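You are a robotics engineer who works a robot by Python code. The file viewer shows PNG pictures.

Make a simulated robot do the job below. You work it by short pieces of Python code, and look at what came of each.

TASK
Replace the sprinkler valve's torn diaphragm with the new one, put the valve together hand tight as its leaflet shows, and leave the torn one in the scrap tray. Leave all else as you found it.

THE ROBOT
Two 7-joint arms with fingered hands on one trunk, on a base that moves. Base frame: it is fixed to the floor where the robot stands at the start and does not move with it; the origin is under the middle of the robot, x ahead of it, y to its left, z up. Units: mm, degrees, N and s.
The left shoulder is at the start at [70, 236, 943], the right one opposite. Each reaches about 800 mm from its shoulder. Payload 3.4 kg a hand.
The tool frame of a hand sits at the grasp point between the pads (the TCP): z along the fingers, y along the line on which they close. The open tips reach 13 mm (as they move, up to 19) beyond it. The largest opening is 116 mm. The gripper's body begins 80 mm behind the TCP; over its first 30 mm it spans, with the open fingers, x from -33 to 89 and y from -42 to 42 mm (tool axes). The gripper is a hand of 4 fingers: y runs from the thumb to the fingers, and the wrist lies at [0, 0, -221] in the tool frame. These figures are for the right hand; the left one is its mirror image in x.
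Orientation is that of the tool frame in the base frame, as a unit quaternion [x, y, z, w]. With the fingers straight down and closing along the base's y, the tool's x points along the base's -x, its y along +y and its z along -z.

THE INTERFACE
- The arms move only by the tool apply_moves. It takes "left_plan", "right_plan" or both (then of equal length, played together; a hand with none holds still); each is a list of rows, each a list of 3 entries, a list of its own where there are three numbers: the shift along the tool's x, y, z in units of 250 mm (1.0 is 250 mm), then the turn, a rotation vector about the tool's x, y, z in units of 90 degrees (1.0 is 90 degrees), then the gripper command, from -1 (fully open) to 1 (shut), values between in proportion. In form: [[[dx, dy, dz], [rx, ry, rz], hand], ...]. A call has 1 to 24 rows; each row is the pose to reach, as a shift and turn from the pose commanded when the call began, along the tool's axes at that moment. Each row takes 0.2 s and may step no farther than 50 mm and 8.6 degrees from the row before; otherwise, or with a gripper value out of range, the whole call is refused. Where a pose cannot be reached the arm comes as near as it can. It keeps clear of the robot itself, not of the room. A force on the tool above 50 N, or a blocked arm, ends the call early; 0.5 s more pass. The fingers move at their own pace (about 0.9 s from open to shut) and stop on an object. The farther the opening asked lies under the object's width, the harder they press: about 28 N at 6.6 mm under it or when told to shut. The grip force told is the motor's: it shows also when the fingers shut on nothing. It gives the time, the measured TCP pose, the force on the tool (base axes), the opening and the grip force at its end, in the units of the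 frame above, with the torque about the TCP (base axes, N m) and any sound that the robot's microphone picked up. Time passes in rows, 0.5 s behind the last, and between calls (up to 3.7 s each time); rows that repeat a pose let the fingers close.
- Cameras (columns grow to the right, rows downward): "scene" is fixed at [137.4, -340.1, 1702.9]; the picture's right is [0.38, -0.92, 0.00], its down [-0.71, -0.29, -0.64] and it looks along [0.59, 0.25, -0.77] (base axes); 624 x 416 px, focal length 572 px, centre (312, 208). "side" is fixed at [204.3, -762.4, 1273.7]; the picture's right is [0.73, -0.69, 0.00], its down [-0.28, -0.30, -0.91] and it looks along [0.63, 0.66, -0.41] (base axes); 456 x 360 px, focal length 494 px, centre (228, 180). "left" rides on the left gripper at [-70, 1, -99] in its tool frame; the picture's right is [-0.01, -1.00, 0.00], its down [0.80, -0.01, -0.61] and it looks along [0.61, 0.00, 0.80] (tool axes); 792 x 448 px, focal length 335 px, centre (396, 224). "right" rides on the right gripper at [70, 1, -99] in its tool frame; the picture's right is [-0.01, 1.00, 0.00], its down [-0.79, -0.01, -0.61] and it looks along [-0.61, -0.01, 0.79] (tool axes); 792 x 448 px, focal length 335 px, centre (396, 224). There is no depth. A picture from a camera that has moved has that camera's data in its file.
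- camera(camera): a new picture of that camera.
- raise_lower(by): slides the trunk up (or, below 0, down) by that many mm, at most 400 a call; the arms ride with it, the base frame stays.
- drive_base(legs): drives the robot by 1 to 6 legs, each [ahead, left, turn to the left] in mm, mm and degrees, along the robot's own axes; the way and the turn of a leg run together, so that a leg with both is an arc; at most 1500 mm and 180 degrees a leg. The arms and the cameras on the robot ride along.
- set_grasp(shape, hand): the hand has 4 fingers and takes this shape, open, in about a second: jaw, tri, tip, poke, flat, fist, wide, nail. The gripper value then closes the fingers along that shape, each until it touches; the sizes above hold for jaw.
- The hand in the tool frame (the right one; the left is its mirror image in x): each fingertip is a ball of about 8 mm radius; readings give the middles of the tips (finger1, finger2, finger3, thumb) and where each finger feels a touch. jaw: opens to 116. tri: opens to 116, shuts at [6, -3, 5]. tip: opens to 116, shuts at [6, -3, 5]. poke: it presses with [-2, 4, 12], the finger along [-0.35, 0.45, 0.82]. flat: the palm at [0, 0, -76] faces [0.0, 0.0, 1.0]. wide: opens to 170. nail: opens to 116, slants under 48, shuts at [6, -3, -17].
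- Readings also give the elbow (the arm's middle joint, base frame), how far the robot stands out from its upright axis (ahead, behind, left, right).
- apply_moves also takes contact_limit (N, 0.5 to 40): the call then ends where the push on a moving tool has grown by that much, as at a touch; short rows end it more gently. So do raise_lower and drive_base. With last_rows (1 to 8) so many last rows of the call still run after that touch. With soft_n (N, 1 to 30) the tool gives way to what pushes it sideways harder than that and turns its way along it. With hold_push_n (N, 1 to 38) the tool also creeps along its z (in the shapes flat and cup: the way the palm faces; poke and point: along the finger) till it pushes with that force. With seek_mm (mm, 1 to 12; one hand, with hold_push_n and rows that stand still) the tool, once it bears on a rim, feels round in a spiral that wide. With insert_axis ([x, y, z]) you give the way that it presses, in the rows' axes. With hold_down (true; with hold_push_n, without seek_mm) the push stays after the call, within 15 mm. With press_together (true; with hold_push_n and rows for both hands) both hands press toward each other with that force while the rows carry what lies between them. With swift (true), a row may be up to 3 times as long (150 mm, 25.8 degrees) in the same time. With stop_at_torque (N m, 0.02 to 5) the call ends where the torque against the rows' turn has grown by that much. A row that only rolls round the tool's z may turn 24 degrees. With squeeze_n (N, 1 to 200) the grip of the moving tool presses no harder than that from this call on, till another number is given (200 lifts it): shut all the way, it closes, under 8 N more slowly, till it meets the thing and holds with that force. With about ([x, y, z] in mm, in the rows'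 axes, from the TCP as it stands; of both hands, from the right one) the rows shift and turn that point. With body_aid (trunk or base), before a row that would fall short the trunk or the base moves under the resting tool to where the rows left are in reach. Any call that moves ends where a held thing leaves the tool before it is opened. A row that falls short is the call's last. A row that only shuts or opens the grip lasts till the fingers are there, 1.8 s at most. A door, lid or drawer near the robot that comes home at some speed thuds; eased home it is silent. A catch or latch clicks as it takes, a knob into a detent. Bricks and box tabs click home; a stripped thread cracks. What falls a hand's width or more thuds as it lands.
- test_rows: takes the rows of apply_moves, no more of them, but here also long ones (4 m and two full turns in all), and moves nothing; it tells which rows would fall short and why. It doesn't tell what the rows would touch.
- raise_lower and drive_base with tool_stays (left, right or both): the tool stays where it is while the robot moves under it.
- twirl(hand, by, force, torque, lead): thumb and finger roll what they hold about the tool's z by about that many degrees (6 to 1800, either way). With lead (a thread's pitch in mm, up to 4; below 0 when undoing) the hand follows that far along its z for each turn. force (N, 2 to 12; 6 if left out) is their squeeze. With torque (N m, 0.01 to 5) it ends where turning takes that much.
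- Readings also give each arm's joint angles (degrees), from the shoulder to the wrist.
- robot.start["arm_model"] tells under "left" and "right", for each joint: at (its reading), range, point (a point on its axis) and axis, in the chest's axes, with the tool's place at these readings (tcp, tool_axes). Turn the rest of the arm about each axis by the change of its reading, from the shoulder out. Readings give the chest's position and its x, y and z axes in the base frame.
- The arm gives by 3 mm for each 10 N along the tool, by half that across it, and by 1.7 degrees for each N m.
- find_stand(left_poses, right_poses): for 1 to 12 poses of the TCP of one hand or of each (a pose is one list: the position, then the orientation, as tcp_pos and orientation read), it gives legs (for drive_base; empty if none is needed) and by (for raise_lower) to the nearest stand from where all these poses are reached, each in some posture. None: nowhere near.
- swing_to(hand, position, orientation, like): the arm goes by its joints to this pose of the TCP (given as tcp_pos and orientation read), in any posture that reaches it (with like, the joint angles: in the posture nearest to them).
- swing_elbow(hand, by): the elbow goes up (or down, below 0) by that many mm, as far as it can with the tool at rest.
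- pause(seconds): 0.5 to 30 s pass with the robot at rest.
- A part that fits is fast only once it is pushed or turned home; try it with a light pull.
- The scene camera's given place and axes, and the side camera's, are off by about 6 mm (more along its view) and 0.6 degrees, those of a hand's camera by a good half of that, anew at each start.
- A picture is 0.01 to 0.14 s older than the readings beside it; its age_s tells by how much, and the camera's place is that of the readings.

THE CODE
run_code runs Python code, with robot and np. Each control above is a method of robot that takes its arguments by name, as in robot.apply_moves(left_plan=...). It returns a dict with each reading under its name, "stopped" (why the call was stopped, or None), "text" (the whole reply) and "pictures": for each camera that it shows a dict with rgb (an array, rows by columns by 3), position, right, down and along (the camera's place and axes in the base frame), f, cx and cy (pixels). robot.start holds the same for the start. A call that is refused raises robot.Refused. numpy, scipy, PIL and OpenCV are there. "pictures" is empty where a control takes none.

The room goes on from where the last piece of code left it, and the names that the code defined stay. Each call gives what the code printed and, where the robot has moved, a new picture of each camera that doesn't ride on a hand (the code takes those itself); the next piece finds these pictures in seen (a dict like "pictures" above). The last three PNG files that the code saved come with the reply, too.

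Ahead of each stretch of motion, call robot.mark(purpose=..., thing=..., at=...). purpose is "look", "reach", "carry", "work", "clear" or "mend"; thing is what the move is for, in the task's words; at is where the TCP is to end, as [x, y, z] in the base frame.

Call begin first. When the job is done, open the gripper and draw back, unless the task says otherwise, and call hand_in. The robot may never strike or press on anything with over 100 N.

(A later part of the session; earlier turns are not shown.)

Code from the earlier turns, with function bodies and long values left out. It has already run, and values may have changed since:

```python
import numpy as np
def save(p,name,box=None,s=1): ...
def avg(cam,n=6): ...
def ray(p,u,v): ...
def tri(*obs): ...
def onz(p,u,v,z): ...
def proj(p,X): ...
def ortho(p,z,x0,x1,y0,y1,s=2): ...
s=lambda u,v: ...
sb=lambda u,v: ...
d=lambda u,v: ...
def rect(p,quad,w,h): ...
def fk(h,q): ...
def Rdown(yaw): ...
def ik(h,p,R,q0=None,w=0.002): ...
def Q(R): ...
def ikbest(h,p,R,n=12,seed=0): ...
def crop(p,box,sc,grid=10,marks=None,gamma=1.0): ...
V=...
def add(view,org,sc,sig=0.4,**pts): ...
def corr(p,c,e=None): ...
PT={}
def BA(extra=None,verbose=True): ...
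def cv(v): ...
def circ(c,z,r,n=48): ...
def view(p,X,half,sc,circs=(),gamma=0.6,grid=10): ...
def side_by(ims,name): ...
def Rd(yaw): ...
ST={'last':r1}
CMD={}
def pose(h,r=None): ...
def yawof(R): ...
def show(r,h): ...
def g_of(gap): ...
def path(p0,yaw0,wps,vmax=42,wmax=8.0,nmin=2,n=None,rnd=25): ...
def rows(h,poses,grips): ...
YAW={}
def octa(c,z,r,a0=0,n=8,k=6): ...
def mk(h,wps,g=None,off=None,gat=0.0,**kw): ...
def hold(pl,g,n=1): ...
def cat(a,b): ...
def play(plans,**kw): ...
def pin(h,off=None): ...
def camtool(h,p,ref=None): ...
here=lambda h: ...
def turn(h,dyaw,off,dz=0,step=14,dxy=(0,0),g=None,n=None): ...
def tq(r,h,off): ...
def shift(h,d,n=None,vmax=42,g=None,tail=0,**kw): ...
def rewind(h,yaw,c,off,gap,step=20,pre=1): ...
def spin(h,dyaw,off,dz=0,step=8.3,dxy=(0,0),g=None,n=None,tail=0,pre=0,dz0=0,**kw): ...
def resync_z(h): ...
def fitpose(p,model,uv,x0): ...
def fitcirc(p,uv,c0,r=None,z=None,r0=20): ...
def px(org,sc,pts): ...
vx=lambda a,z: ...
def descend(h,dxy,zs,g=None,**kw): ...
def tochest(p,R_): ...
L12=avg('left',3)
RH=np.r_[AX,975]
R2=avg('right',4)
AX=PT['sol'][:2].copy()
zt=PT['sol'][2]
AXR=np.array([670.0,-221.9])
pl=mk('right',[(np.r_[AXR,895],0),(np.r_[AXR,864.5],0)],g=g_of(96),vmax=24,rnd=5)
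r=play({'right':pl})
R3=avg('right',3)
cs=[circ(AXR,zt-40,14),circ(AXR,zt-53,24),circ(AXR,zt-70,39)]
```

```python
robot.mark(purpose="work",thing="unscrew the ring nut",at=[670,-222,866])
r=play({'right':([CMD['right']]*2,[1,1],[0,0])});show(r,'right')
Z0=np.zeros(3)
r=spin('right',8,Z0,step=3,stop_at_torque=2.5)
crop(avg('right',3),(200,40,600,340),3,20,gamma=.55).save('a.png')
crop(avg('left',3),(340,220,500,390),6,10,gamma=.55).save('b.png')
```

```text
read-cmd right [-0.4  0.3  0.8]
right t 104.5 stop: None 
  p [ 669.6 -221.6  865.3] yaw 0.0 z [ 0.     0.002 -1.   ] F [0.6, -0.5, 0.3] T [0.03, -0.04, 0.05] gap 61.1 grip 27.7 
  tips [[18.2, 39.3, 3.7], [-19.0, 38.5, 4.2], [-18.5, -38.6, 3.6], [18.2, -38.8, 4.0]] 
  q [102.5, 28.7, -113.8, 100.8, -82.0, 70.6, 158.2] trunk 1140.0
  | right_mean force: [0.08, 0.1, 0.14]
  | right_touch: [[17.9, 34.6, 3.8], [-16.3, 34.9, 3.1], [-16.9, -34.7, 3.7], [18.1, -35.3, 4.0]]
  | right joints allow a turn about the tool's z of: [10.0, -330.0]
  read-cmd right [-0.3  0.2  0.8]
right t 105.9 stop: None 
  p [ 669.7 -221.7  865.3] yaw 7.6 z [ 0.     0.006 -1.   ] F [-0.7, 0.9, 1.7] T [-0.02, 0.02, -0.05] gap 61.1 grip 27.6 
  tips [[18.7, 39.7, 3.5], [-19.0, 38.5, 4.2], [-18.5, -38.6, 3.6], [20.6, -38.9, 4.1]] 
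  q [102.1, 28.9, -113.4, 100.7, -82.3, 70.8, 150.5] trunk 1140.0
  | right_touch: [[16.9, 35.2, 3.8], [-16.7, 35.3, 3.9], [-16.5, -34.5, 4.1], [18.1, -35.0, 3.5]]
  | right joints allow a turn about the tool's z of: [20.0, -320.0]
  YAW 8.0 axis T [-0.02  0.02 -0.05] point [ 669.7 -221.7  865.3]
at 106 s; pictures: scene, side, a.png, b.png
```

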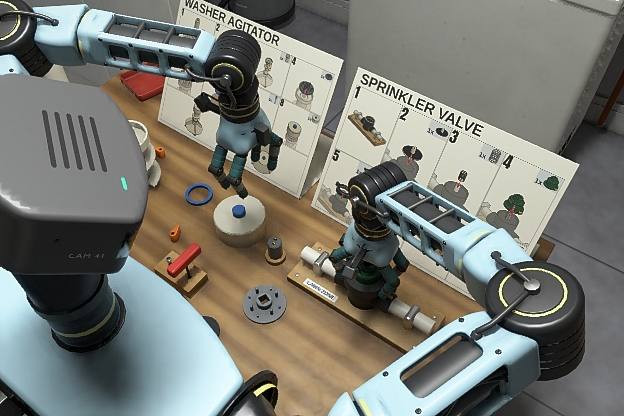

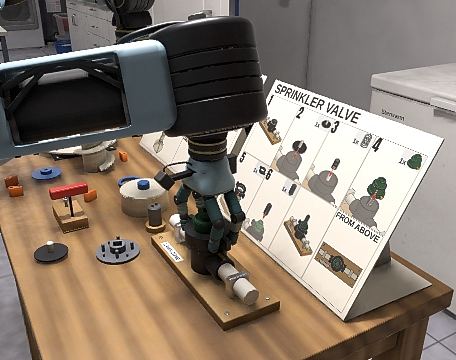

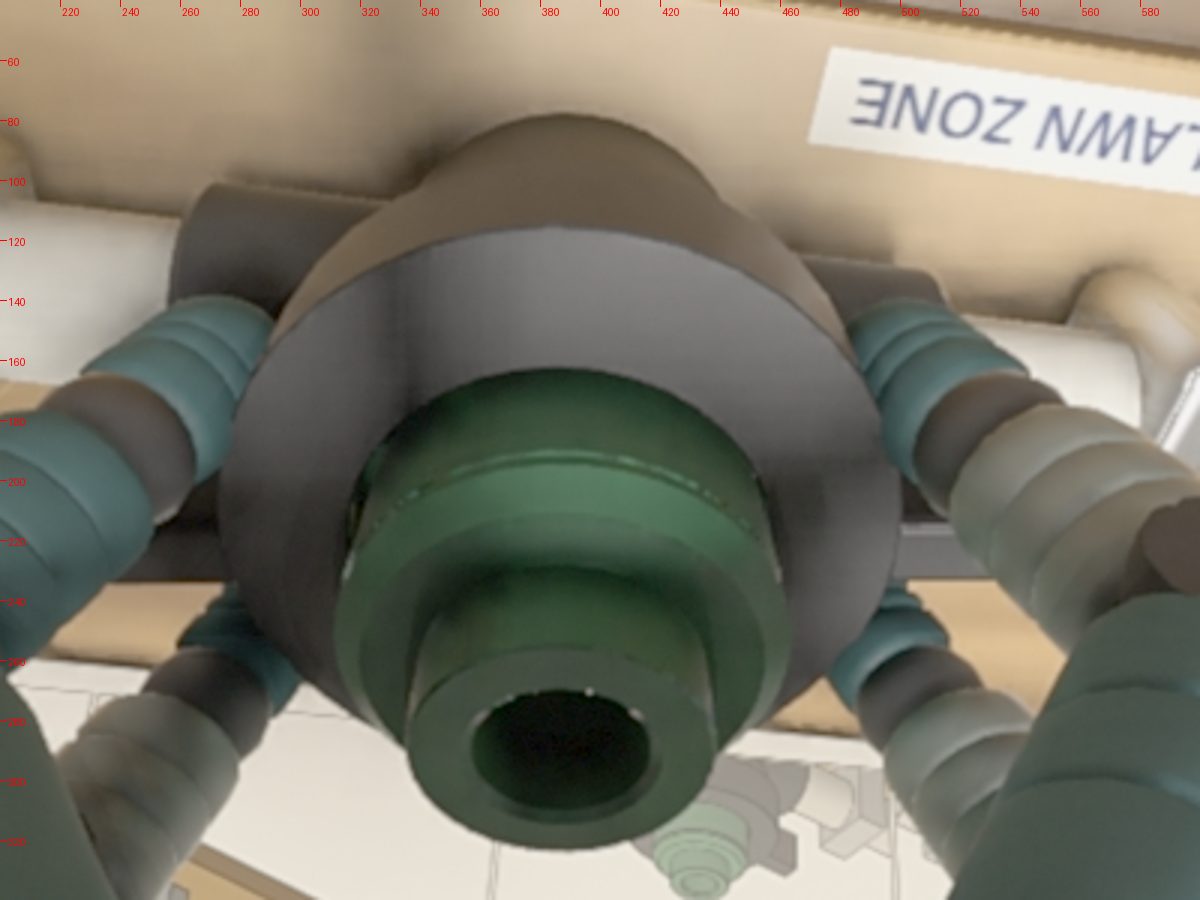

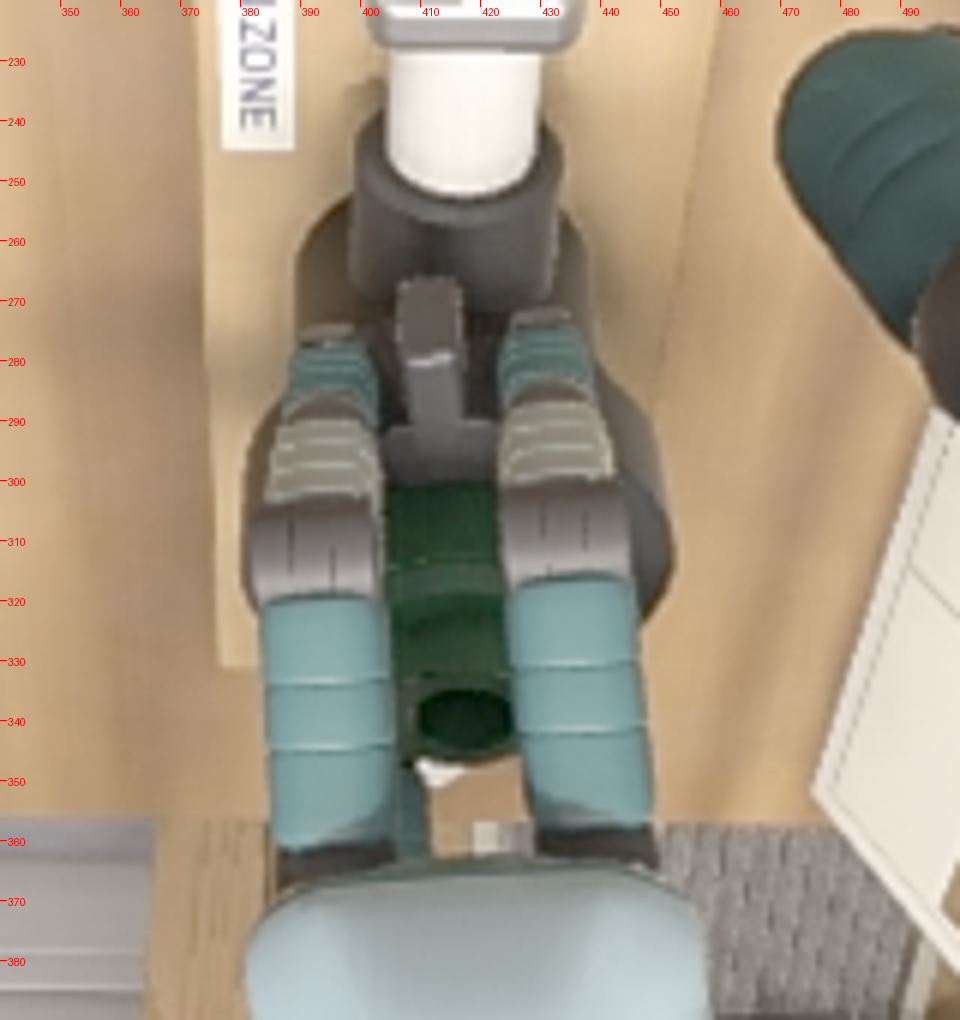

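```python
def spin2(h,dyaw,off,**kw):
    try: return spin(h,dyaw,off,**{**kw,'step':13})
    except robot.Refused as e:
        print('refused',e);return spin(h,dyaw,off,**{**kw,'step':8.3})
r=spin2('right',150,Z0,dz=1.2,tail=2,stop_at_torque=1.0)
La=avg('left',3)
if abs(r['right_ft_force'][2])<8 and not r['stopped']:
    r=spin2('right',147,Z0,dz=1.2+r['right_ft_force'][2]*0.2,tail=2,stop_at_torque=1.0)
crop(avg('right',3),(200,40,600,340),3,20,gamma=.55).save('a.png')
side_by([crop(q,(340,220,500,390),5,10,gamma=.55) for q in(La,avg('left',3))],'b.png')
```

```text
read-cmd right [-0.4  0.6  0.1]
right t 109.7 stop: None 
  p [ 669.6 -221.3  865.8] yaw 158.3 z [-0.002  0.001 -1.   ] F [-3.2, 0.9, 1.9] T [-0.13, 0.08, -0.07] gap 61.1 grip 28.4 
  tips [[18.7, 39.7, 3.5], [-19.0, 38.5, 4.2], [-18.5, -38.6, 3.6], [19.0, -39.4, 3.2]] 
  q [97.8, 29.9, -108.3, 100.4, -85.9, 74.7, 0.6] trunk 1141.5
  | right_mean force: [-3.36, 0.31, 1.65]
  | right_touch: [[17.2, 35.4, 4.4], [-16.8, 34.7, 3.1], [-17.4, -34.8, 3.7], [16.7, -35.2, 3.2]]
  | right joints allow a turn about the tool's z of: [170.0, -170.0]
  YAW 158.0 axis T [-0.13  0.08 -0.07] point [ 669.6 -221.3  865.8]
  read-cmd right [-1.1  0.9  0. ]
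right t 113.4 stop: None 
  p [ 668.9 -221.   867.3] yaw -55.1 z [ 0.003 -0.002 -1.   ] F [-2.7, 0.2, 2.8] T [0.02, -0.02, -0.09] gap 60.9 grip 28.6 
  tips [[19.2, 38.4, 3.7], [-19.0, 38.5, 4.2], [-18.5, -38.6, 3.6], [19.0, -39.4, 3.2]] 
  q [95.3, 30.8, -105.3, 100.8, -88.2, 76.6, -145.9] trunk 1143.4
  | right_mean force: [-3.07, 0.24, 1.79]
  | right_touch: [[17.6, 35.0, 3.7], [-17.4, 34.0, 4.0], [-17.2, -34.9, 4.0], [17.1, -35.1, 4.0]]
  | right joints allow a turn about the tool's z of: [320.0, -20.0]
  YAW 305.0 axis T [ 0.02 -0.02 -0.09] point [ 668.9 -221.   867.3]
at 113 s; pictures: scene, side, a.png, b.png
```

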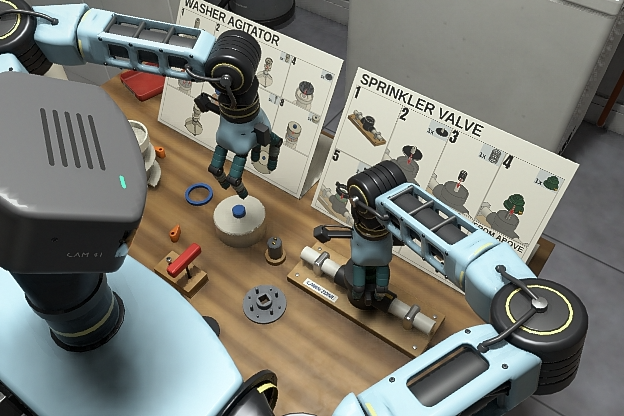

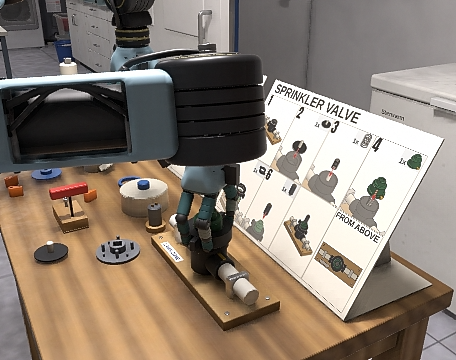

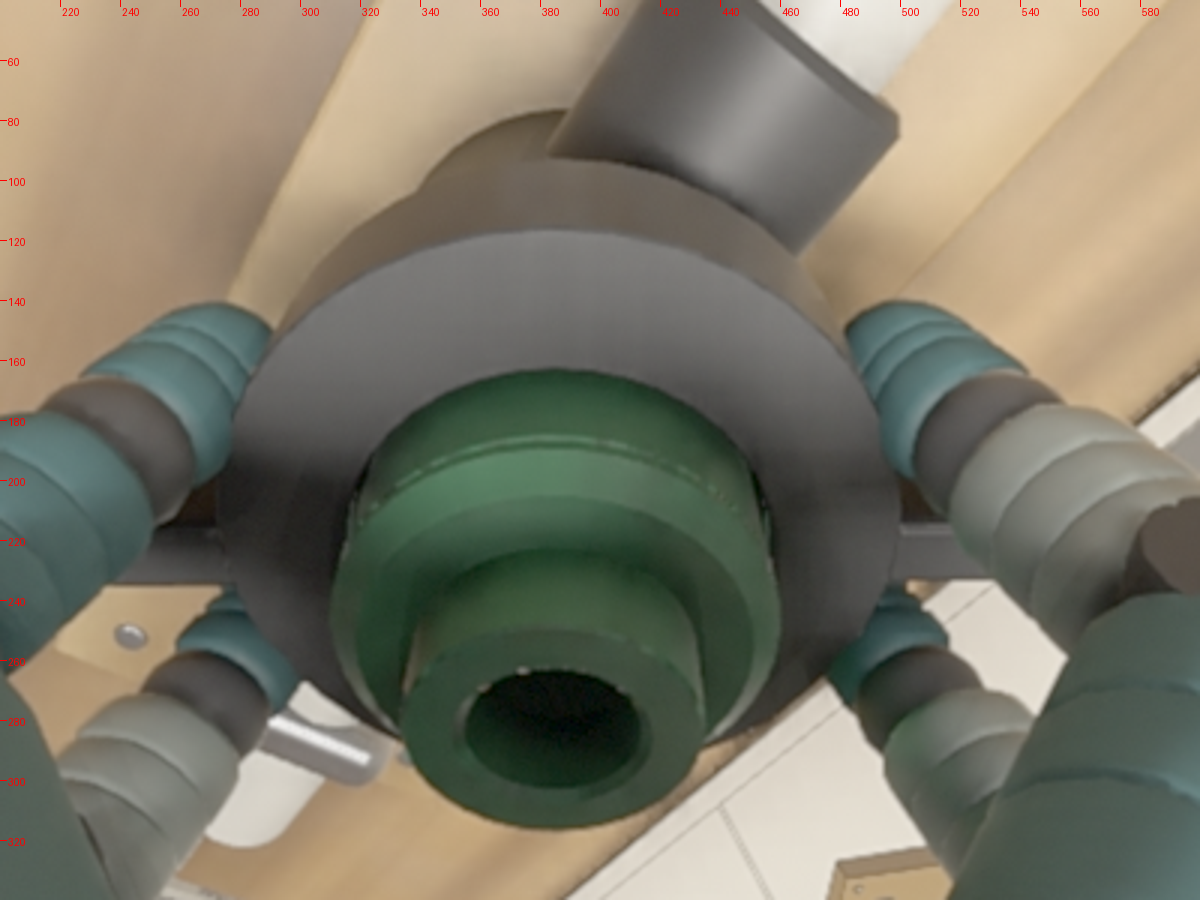

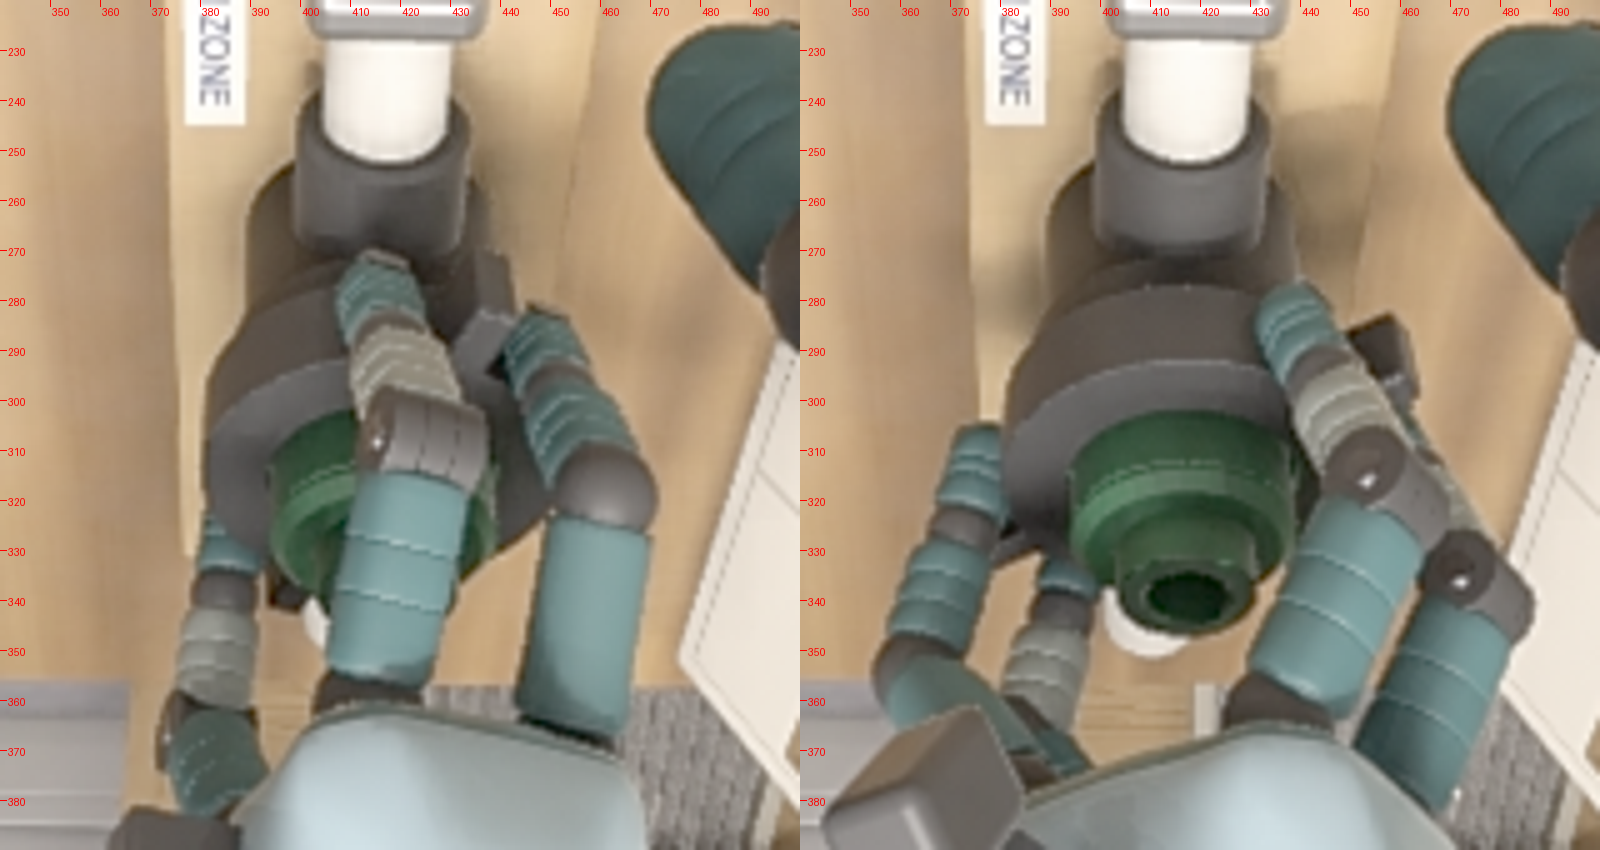

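```python
r=shift('right',[-0.5,0,1.5],n=2,tail=2)
```

```text
read-cmd right [-0.7  0.9 -1.3]
right t 114.8 stop: None 
  p [ 668.8 -221.   867.5] yaw -55.2 z [ 0.004 -0.001 -1.   ] F [-1.2, -0.4, -3.6] T [0.0, -0.06, -0.06] gap 60.9 grip 27.5 
  tips [[19.2, 38.4, 3.7], [-19.0, 38.5, 4.2], [-18.5, -38.6, 3.6], [19.0, -39.4, 3.2]] 
  q [95.4, 30.9, -105.3, 101.2, -88.2, 76.7, -145.6] trunk 1142.9
  | right_mean force: [-0.69, -0.88, -3.55]
  | right_touch: [[16.7, 35.0, 3.7], [-17.4, 35.1, 3.2], [-17.4, -35.0, 3.7], [16.9, -34.8, 3.8]]
  | right joints allow a turn about the tool's z of: [320.0, -20.0]
at 115 s; pictures: scene, side
```

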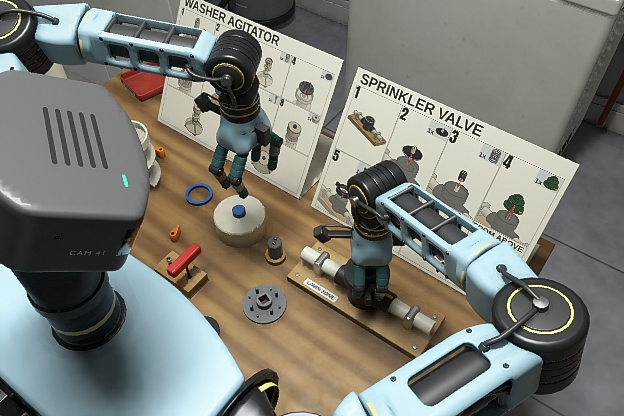

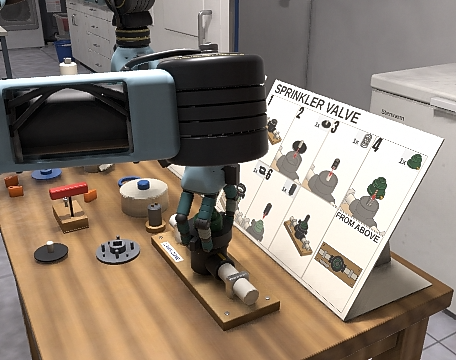

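```python
AXR=np.array([669.5,-221.9])
def reroll(h,yaw,c,gap=116,step=22,gafter=None):
    g=g_of(gap);p0,R0_=CMD.get(h) or (pose(h)[0],Rd(YAW[h]));y0=YAW[h]
    pl=mk(h,[(np.array(c,float),yaw)],wmax=step,g=g)
    pl=([(p0,R0_)]+pl[0],[g]+pl[1],[y0]+pl[2])
    r=play({h:pl},swift=True);show(r,h);return r
r=reroll('right',10,np.r_[AXR,867.3])
crop(avg('right',3),(200,40,600,340),3,20,gamma=.55).save('a.png')
r=spin('right',150,Z0,dz=1.45,dz0=0.9,g=1,pre=1,step=13,tail=2,stop_at_torque=1.0)
crop(avg('left',3),(340,220,500,390),5,10,gamma=.55).save('b.png')
```

```text
read-cmd right [-0.8  0.7  0.3]
right t 120.5 stop: None 
  p [ 668.7 -221.2  867.6] yaw 9.8 z [-0.    -0.002 -1.   ] F [0.8, 0.5, -0.9] T [-0.01, -0.01, -0.01] gap 115.4 grip 0.0 
  tips [[19.4, 65.5, 4.3], [-18.4, 66.2, 5.0], [-18.6, -65.5, 5.2], [18.1, -65.4, 3.7]] 
  q [99.0, 29.8, -109.5, 100.8, -85.1, 73.9, 148.9] trunk 1141.6
  | right joints allow a turn about the tool's z of: [20.0, -320.0]
  read-cmd right [-0.3  1.  -0.2]
right t 125.9 stop: None 
  p [ 669.2 -220.9  869.4] yaw 160.0 z [-0.005 -0.003 -1.   ] F [2.8, 2.7, -3.7] T [-0.01, -0.06, -0.08] gap 61.3 grip 28.2 
  tips [[19.3, 39.3, 4.9], [-19.0, 39.8, 4.9], [-18.3, -38.1, 5.6], [19.6, -37.4, 4.0]] 
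  q [96.1, 30.5, -106.1, 100.8, -87.1, 76.4, -1.0] trunk 1142.5
  | right_mean force: [2.64, 2.01, -2.78]
  | right_touch: [[17.2, 35.7, 5.0], [-16.8, 36.7, 4.3], [-17.4, -34.1, 5.4], [16.9, -33.2, 3.5]]
  | right joints allow a turn about the tool's z of: [170.0, -170.0]
  YAW 160.0 axis T [-0.01 -0.06 -0.08] point [ 669.2 -220.9  869.4]
at 126 s; pictures: scene, side, a.png, b.png
```

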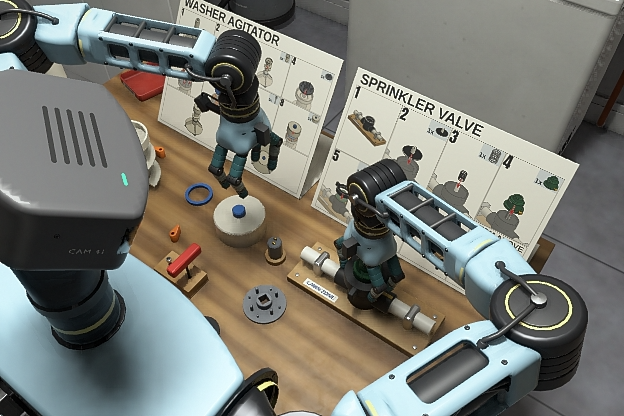

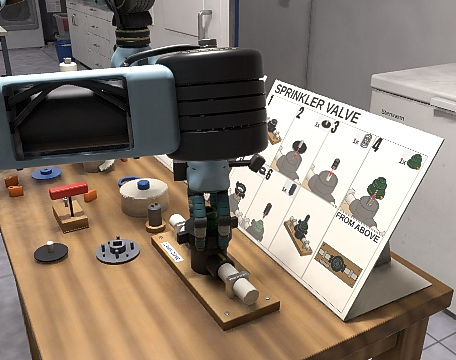

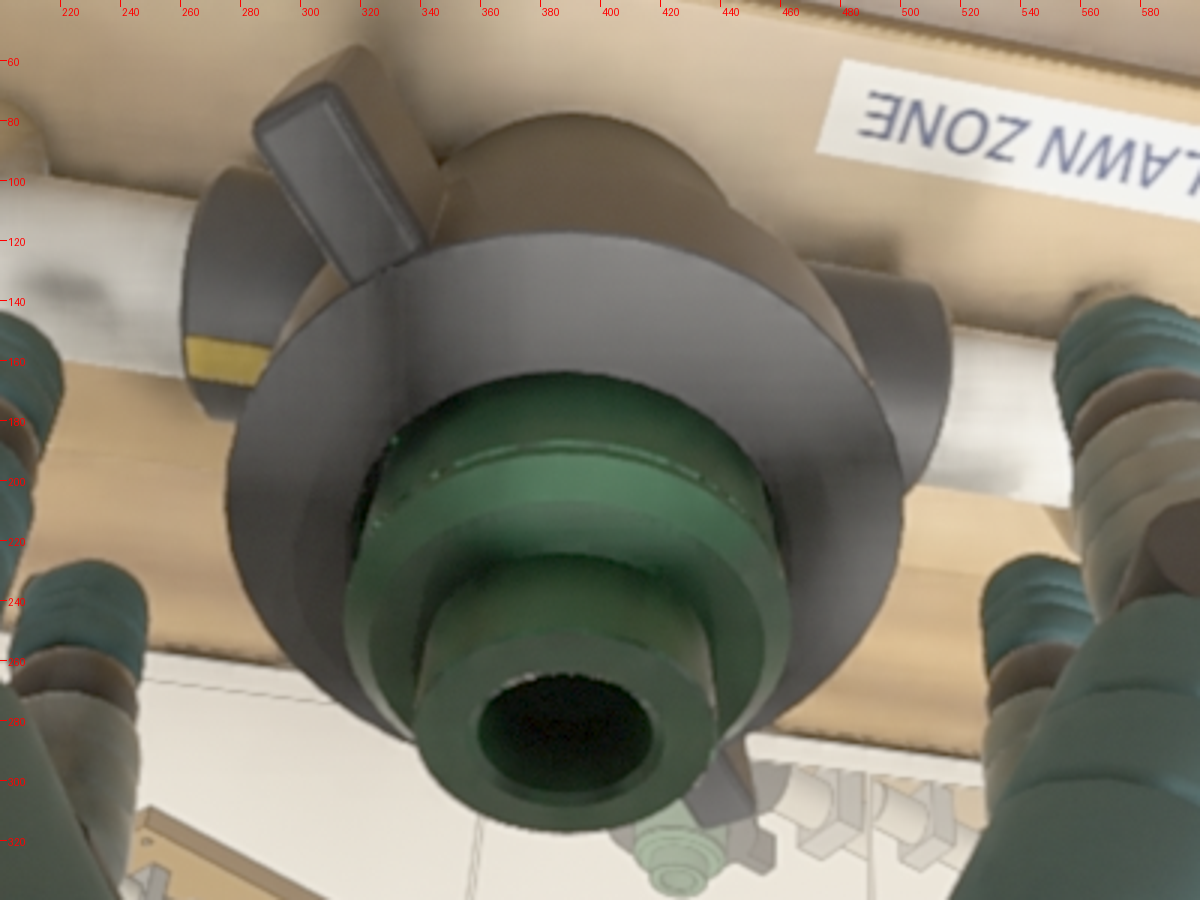

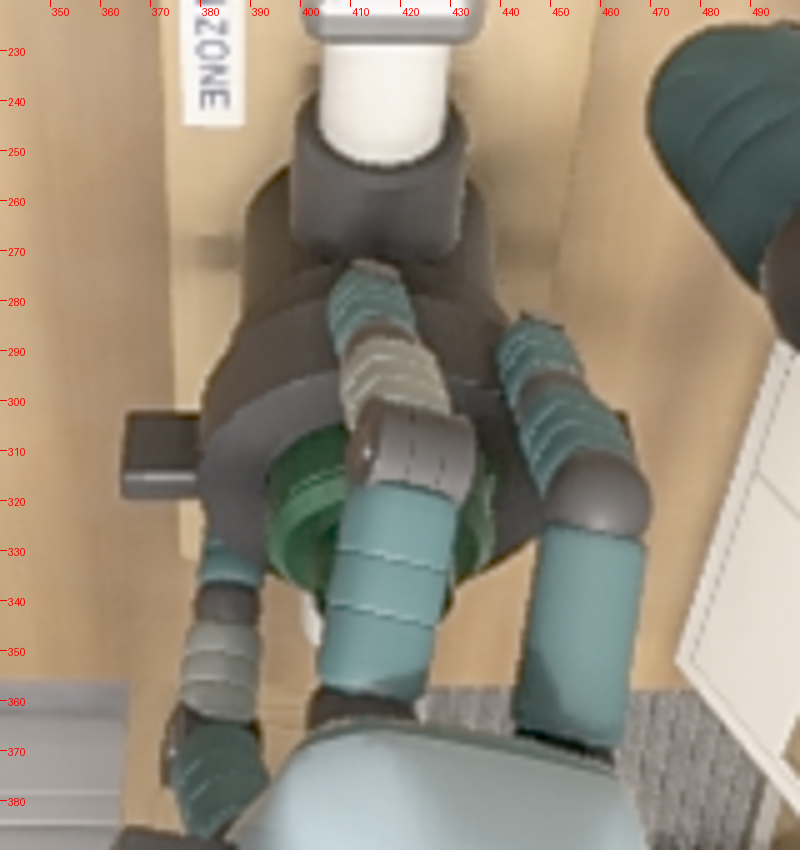

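```python
r=spin('right',155,Z0,dz=1.6,dxy=(0.4,0.3),step=13,tail=2,stop_at_torque=1.0)
crop(avg('right',3),(200,40,600,340),3,20,gamma=.55).save('a.png')
crop(avg('left',3),(340,220,500,390),5,10,gamma=.55).save('b.png')
```

```text
read-cmd right [-0.9 -1.1 -1.5]
right t 129.7 stop: None 
  p [ 669.  -222.7  869.8] yaw -44.8 z [ 0.001 -0.003 -1.   ] F [-4.3, 0.8, -6.7] T [0.05, -0.08, -0.08] gap 61.3 grip 28.3 
  tips [[19.3, 39.3, 4.9], [-19.0, 39.8, 4.9], [-18.3, -38.1, 5.6], [19.6, -37.4, 4.0]] 
  q [94.2, 31.2, -103.7, 101.1, -88.8, 78.0, -156.2] trunk 1143.0
  | right_mean force: [-3.59, 0.49, -6.16]
  | right_touch: [[16.8, 35.8, 5.6], [-16.4, 35.8, 5.2], [-16.2, -34.2, 5.0], [16.6, -33.0, 3.7]]
  | right joints allow a turn about the tool's z of: [330.0, -10.0]
  YAW 315.0 axis T [ 0.05 -0.08 -0.08] point [ 669.  -222.7  869.8]
at 130 s; pictures: scene, side, a.png, b.png
```

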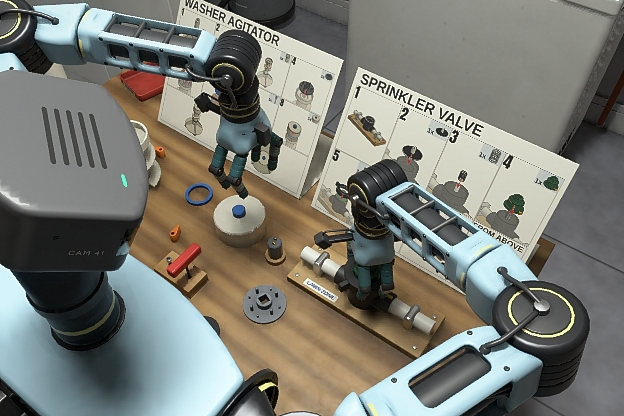

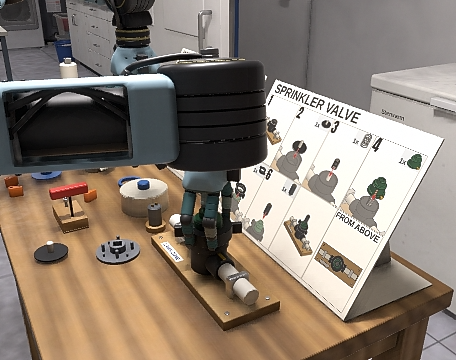

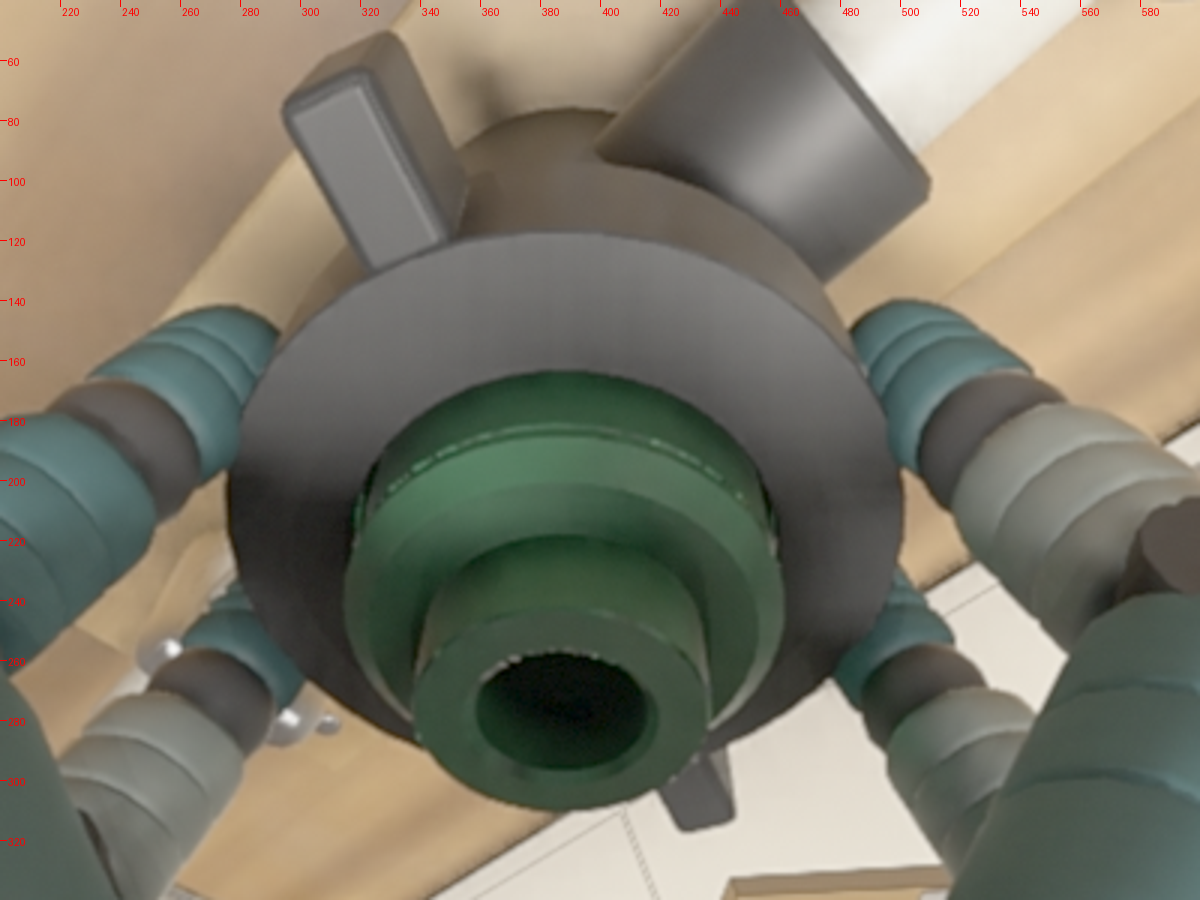

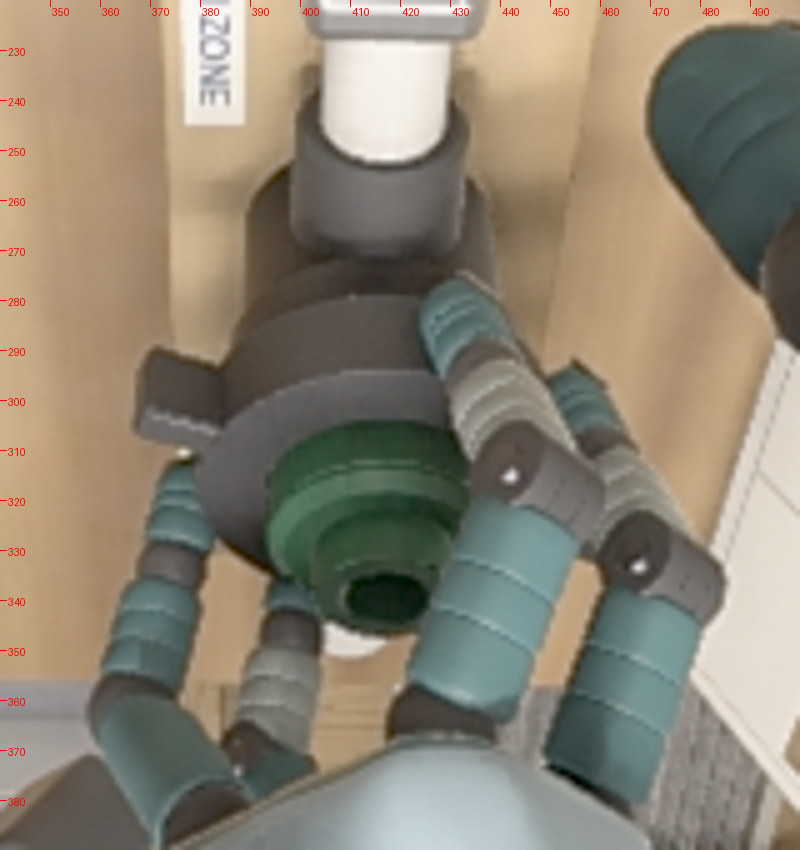

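```python
AXR=np.array([669.7,-221.9])
r=reroll('right',0,np.r_[AXR,869.5])
r=spin('right',140,Z0,dz=1.2,dz0=1.1,g=1,pre=1,step=13,tail=2,stop_at_torque=1.0)
crop(avg('right',3),(200,40,600,340),3,20,gamma=.55).save('a.png')
crop(avg('left',3),(340,220,500,390),5,10,gamma=.55).save('b.png')
```

```text
read-cmd right [-0.2 -0.8  0.1]
right t 135.4 stop: None 
  p [ 669.5 -222.7  869.6] yaw -0.2 z [-0.002  0.    -1.   ] F [0.2, -0.5, -0.6] T [0.02, 0.0, 0.0] gap 114.2 grip 0.1 
  tips [[18.9, 67.1, 3.5], [-19.4, 65.5, 3.9], [-18.7, -66.6, 3.7], [18.6, -66.4, 4.1]] 
  q [97.9, 30.2, -107.8, 100.8, -85.8, 75.2, 158.9] trunk 1140.2
  | right joints allow a turn about the tool's z of: [10.0, -330.0]
  read-cmd right [ 0.9  1.1 -1.1]
right t 140.2 stop: None 
  p [ 670.6 -220.8  870.7] yaw 140.1 z [-0.003 -0.001 -1.   ] F [0.9, 4.6, -3.9] T [0.03, -0.05, -0.08] gap 61.1 grip 28.5 
  tips [[18.7, 40.3, 5.3], [-19.2, 38.5, 4.6], [-18.4, -39.2, 4.5], [20.3, -37.6, 4.3]] 
  q [94.5, 31.0, -104.1, 100.8, -88.3, 77.8, 18.8] trunk 1144.1
  | right_mean force: [0.45, 4.03, -3.5]
  | right_touch: [[16.3, 36.4, 5.0], [-16.5, 35.7, 4.6], [-17.1, -33.8, 5.5], [18.0, -33.8, 4.2]]
  | right joints allow a turn about the tool's z of: [150.0, -190.0]
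  YAW 140.0 axis T [ 0.03 -0.05 -0.08] point [ 670.6 -220.8  870.7]
at 140 s; pictures: scene, side, a.png, b.png
```

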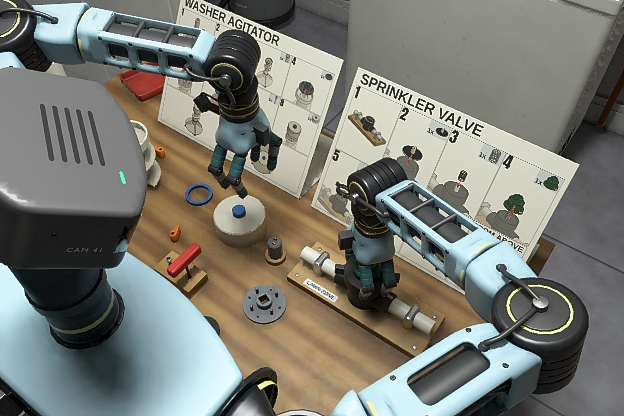

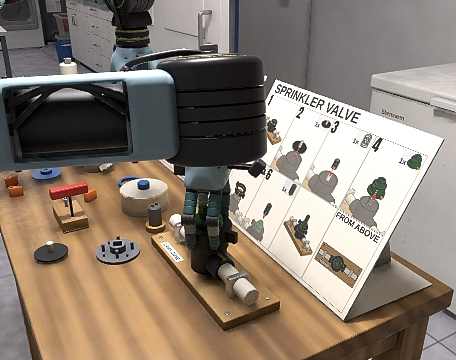

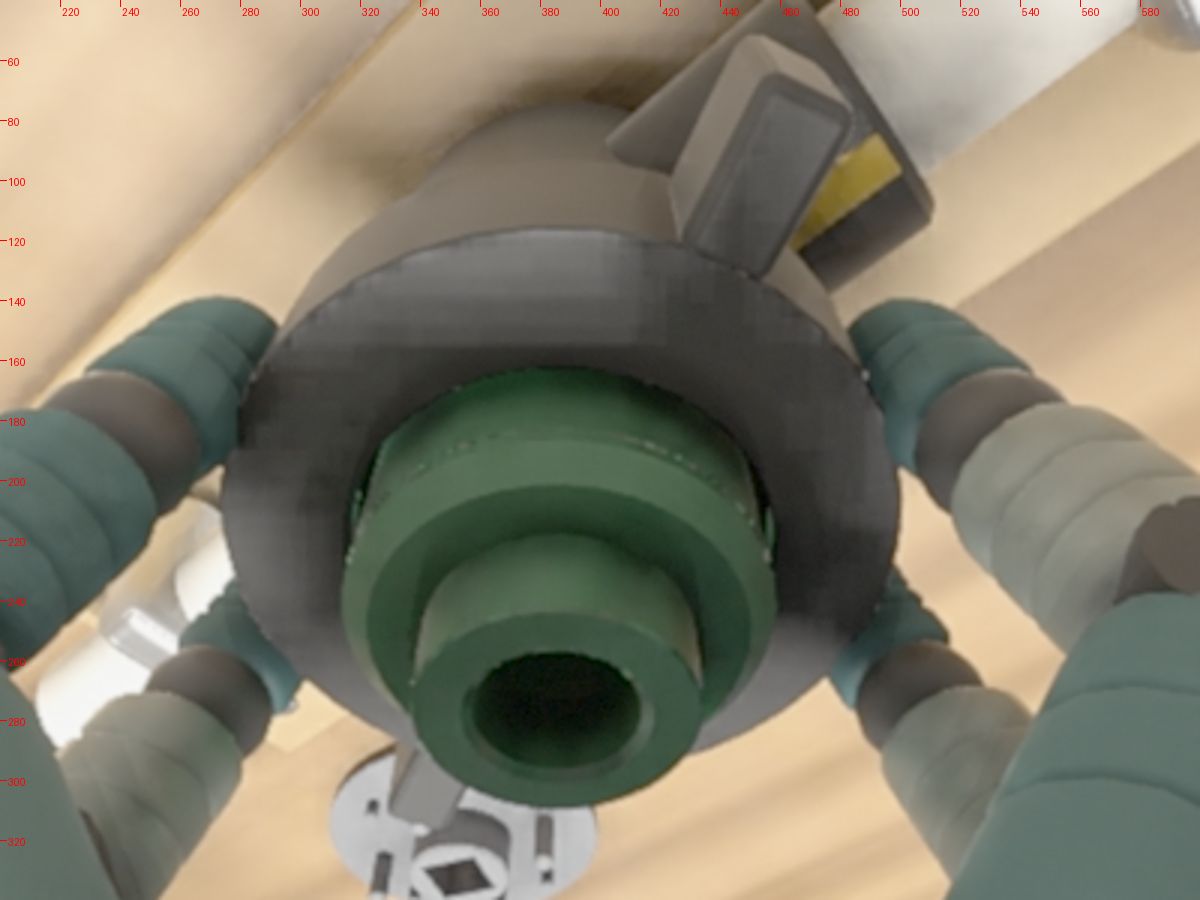

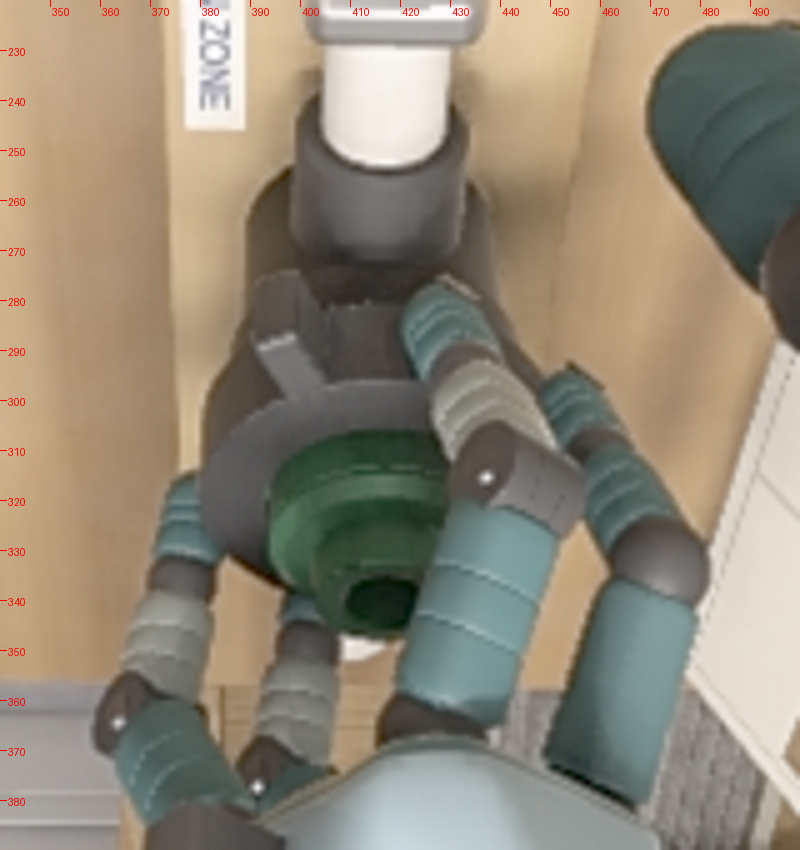

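```python
r=spin('right',180,Z0,dz=1.5,dxy=(0,0.4),step=13,tail=2,stop_at_torque=1.0)
crop(avg('right',3),(200,40,600,340),3,20,gamma=.55).save('a.png')
crop(avg('left',3),(340,220,500,390),5,10,gamma=.55).save('b.png')
```

```text
read-cmd right [-1.4  0.2 -0. ]
right t 144.4 stop: None 
  p [ 668.3 -221.3  873.3] yaw -40.0 z [ 0.004 -0.002 -1.   ] F [-0.2, -2.0, -5.6] T [0.0, 0.03, -0.02] gap 61.1 grip 28.3 
  tips [[18.7, 40.3, 5.3], [-18.9, 40.2, 5.7], [-18.4, -39.2, 4.5], [19.2, -38.9, 3.7]] 
  q [93.8, 31.5, -102.7, 101.4, -89.2, 78.8, -160.7] trunk 1142.8
  | right_mean force: [-1.05, -1.37, -4.29]
  | right_touch: [[17.7, 36.5, 4.9], [-17.4, 34.8, 5.3], [-17.5, -34.1, 5.5], [17.8, -34.4, 3.6]]
  | right joints allow a turn about the tool's z of: [330.0, -10.0]
  YAW 320.0 axis T [ 0.    0.03 -0.02] point [ 668.3 -221.3  873.3]
at 144 s; pictures: scene, side, a.png, b.png
```

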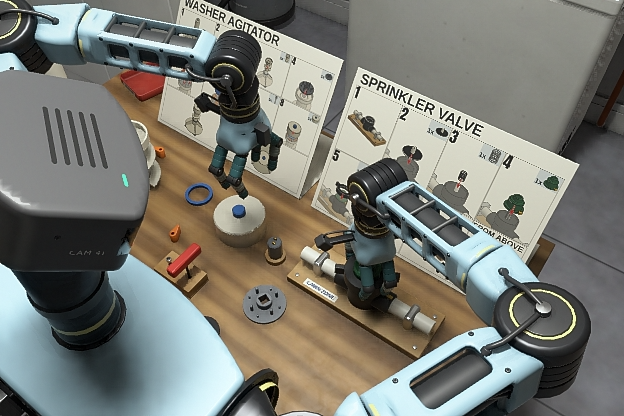

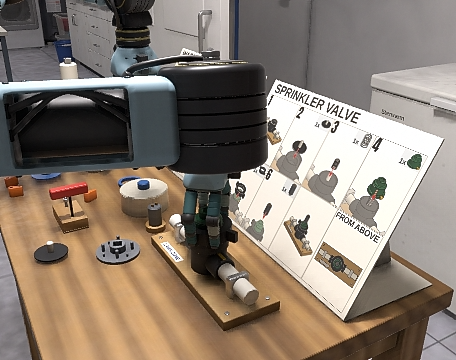

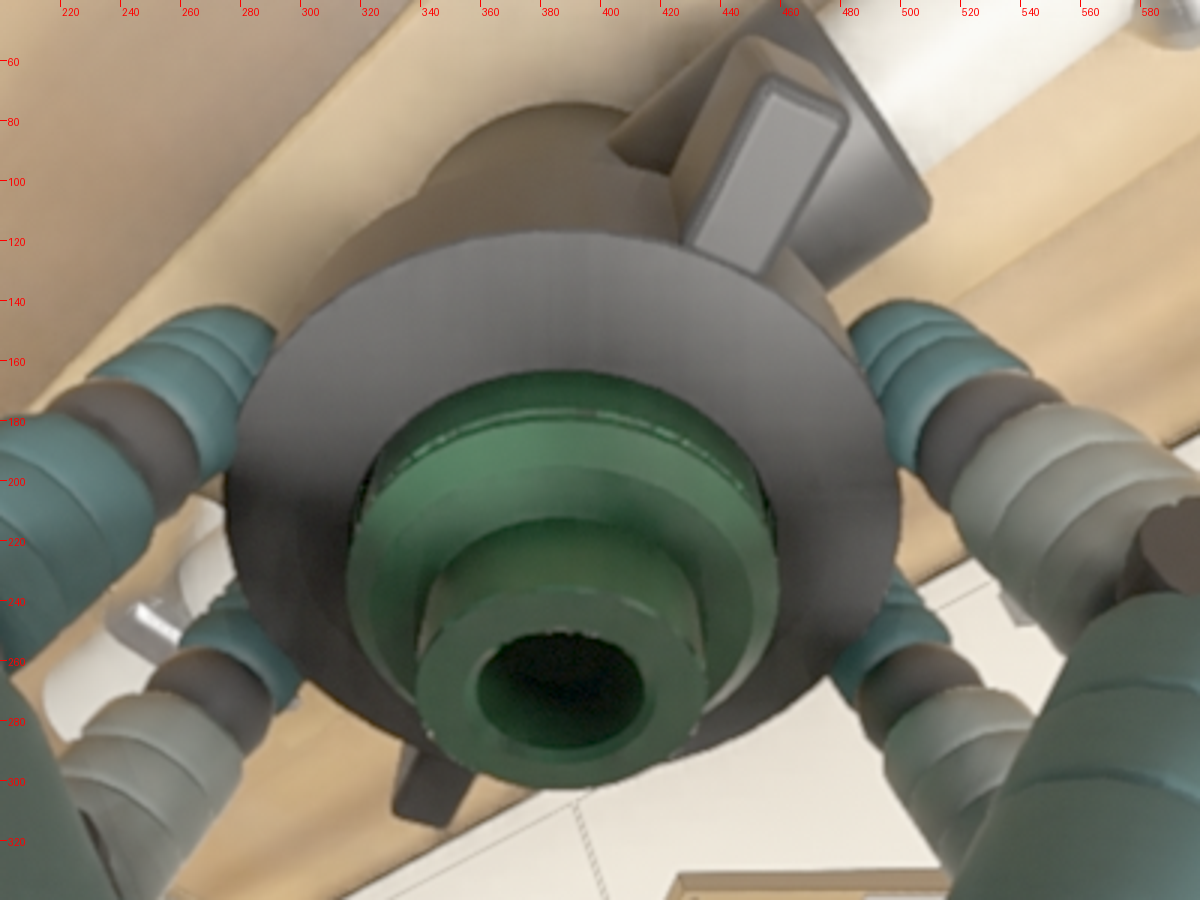

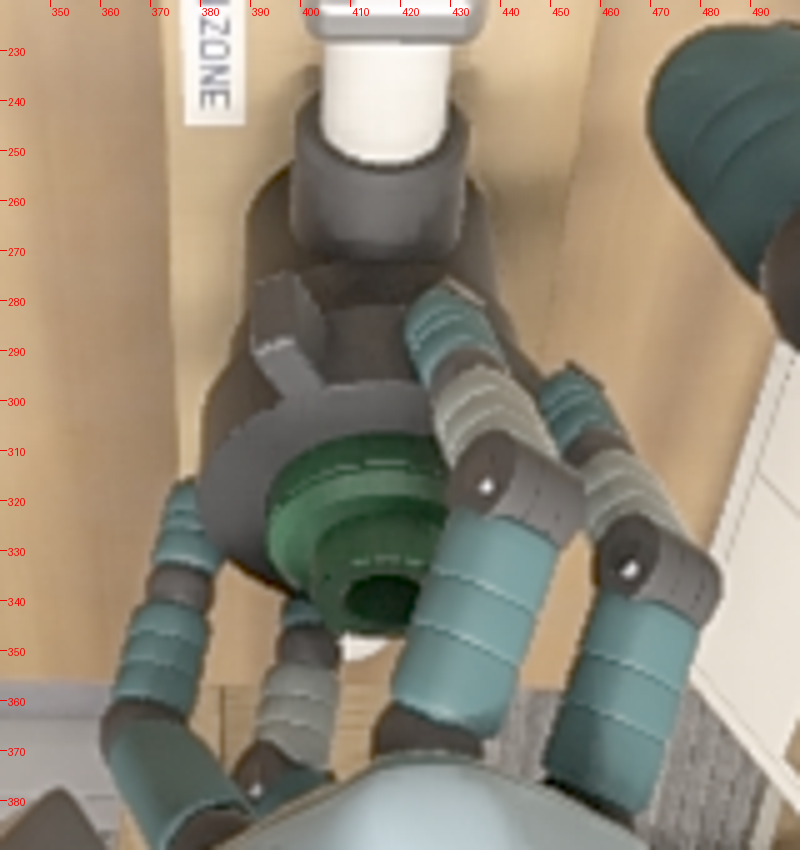

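```python
AXR=np.array([669.7,-221.7])
r=reroll('right',27,np.r_[AXR,872.2])
r=spin('right',175,Z0,dz=1.5,dz0=1.1,g=1,pre=1,step=13,tail=2,stop_at_torque=1.0)
crop(avg('right',3),(200,40,600,340),3,20,gamma=.55).save('a.png')
crop(avg('left',3),(340,220,500,390),5,10,gamma=.55).save('b.png')
```

```text
read-cmd right [1.1 0.3 1.3]
right t 149.9 stop: None 
  p [ 670.8 -221.4  873.5] yaw 26.9 z [ 0.  0. -1.] F [0.7, -0.2, -0.4] T [0.02, 0.02, 0.0] gap 114.5 grip 0.1 
  tips [[18.7, 65.3, 4.1], [-19.0, 66.8, 5.2], [-19.0, -66.5, 3.4], [18.5, -66.8, 4.4]] 
  q [96.1, 30.8, -104.9, 100.8, -87.2, 77.3, 132.0] trunk 1142.0
  | right joints allow a turn about the tool's z of: [40.0, -300.0]
  read-cmd right [-0.6  0.7 -1.2]
right t 155.6 stop: None 
  p [ 669.1 -221.   873.6] yaw -157.7 z [-0.002 -0.    -1.   ] F [-3.5, 1.7, 0.4] T [0.02, -0.02, 0.0] gap 61.8 grip 27.9 
  tips [[18.7, 39.6, 4.7], [-18.4, 38.7, 5.0], [-18.3, -38.8, 5.4], [19.2, -39.0, 3.3]] 
  q [93.1, 31.3, -102.1, 100.8, -89.3, 79.3, -43.4] trunk 1145.8
  | right_mean force: [-3.19, 1.44, -0.15]
  | right_touch: [[16.2, 36.2, 4.9], [-17.6, 35.5, 5.3], [-17.3, -33.6, 5.3], [18.0, -34.4, 3.3]]
  | right joints allow a turn about the tool's z of: [210.0, -120.0]
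  YAW 202.0 axis T [ 0.02 -0.02  0.  ] point [ 669.1 -221.   873.6]
at 156 s; pictures: scene, side, a.png, b.png
```

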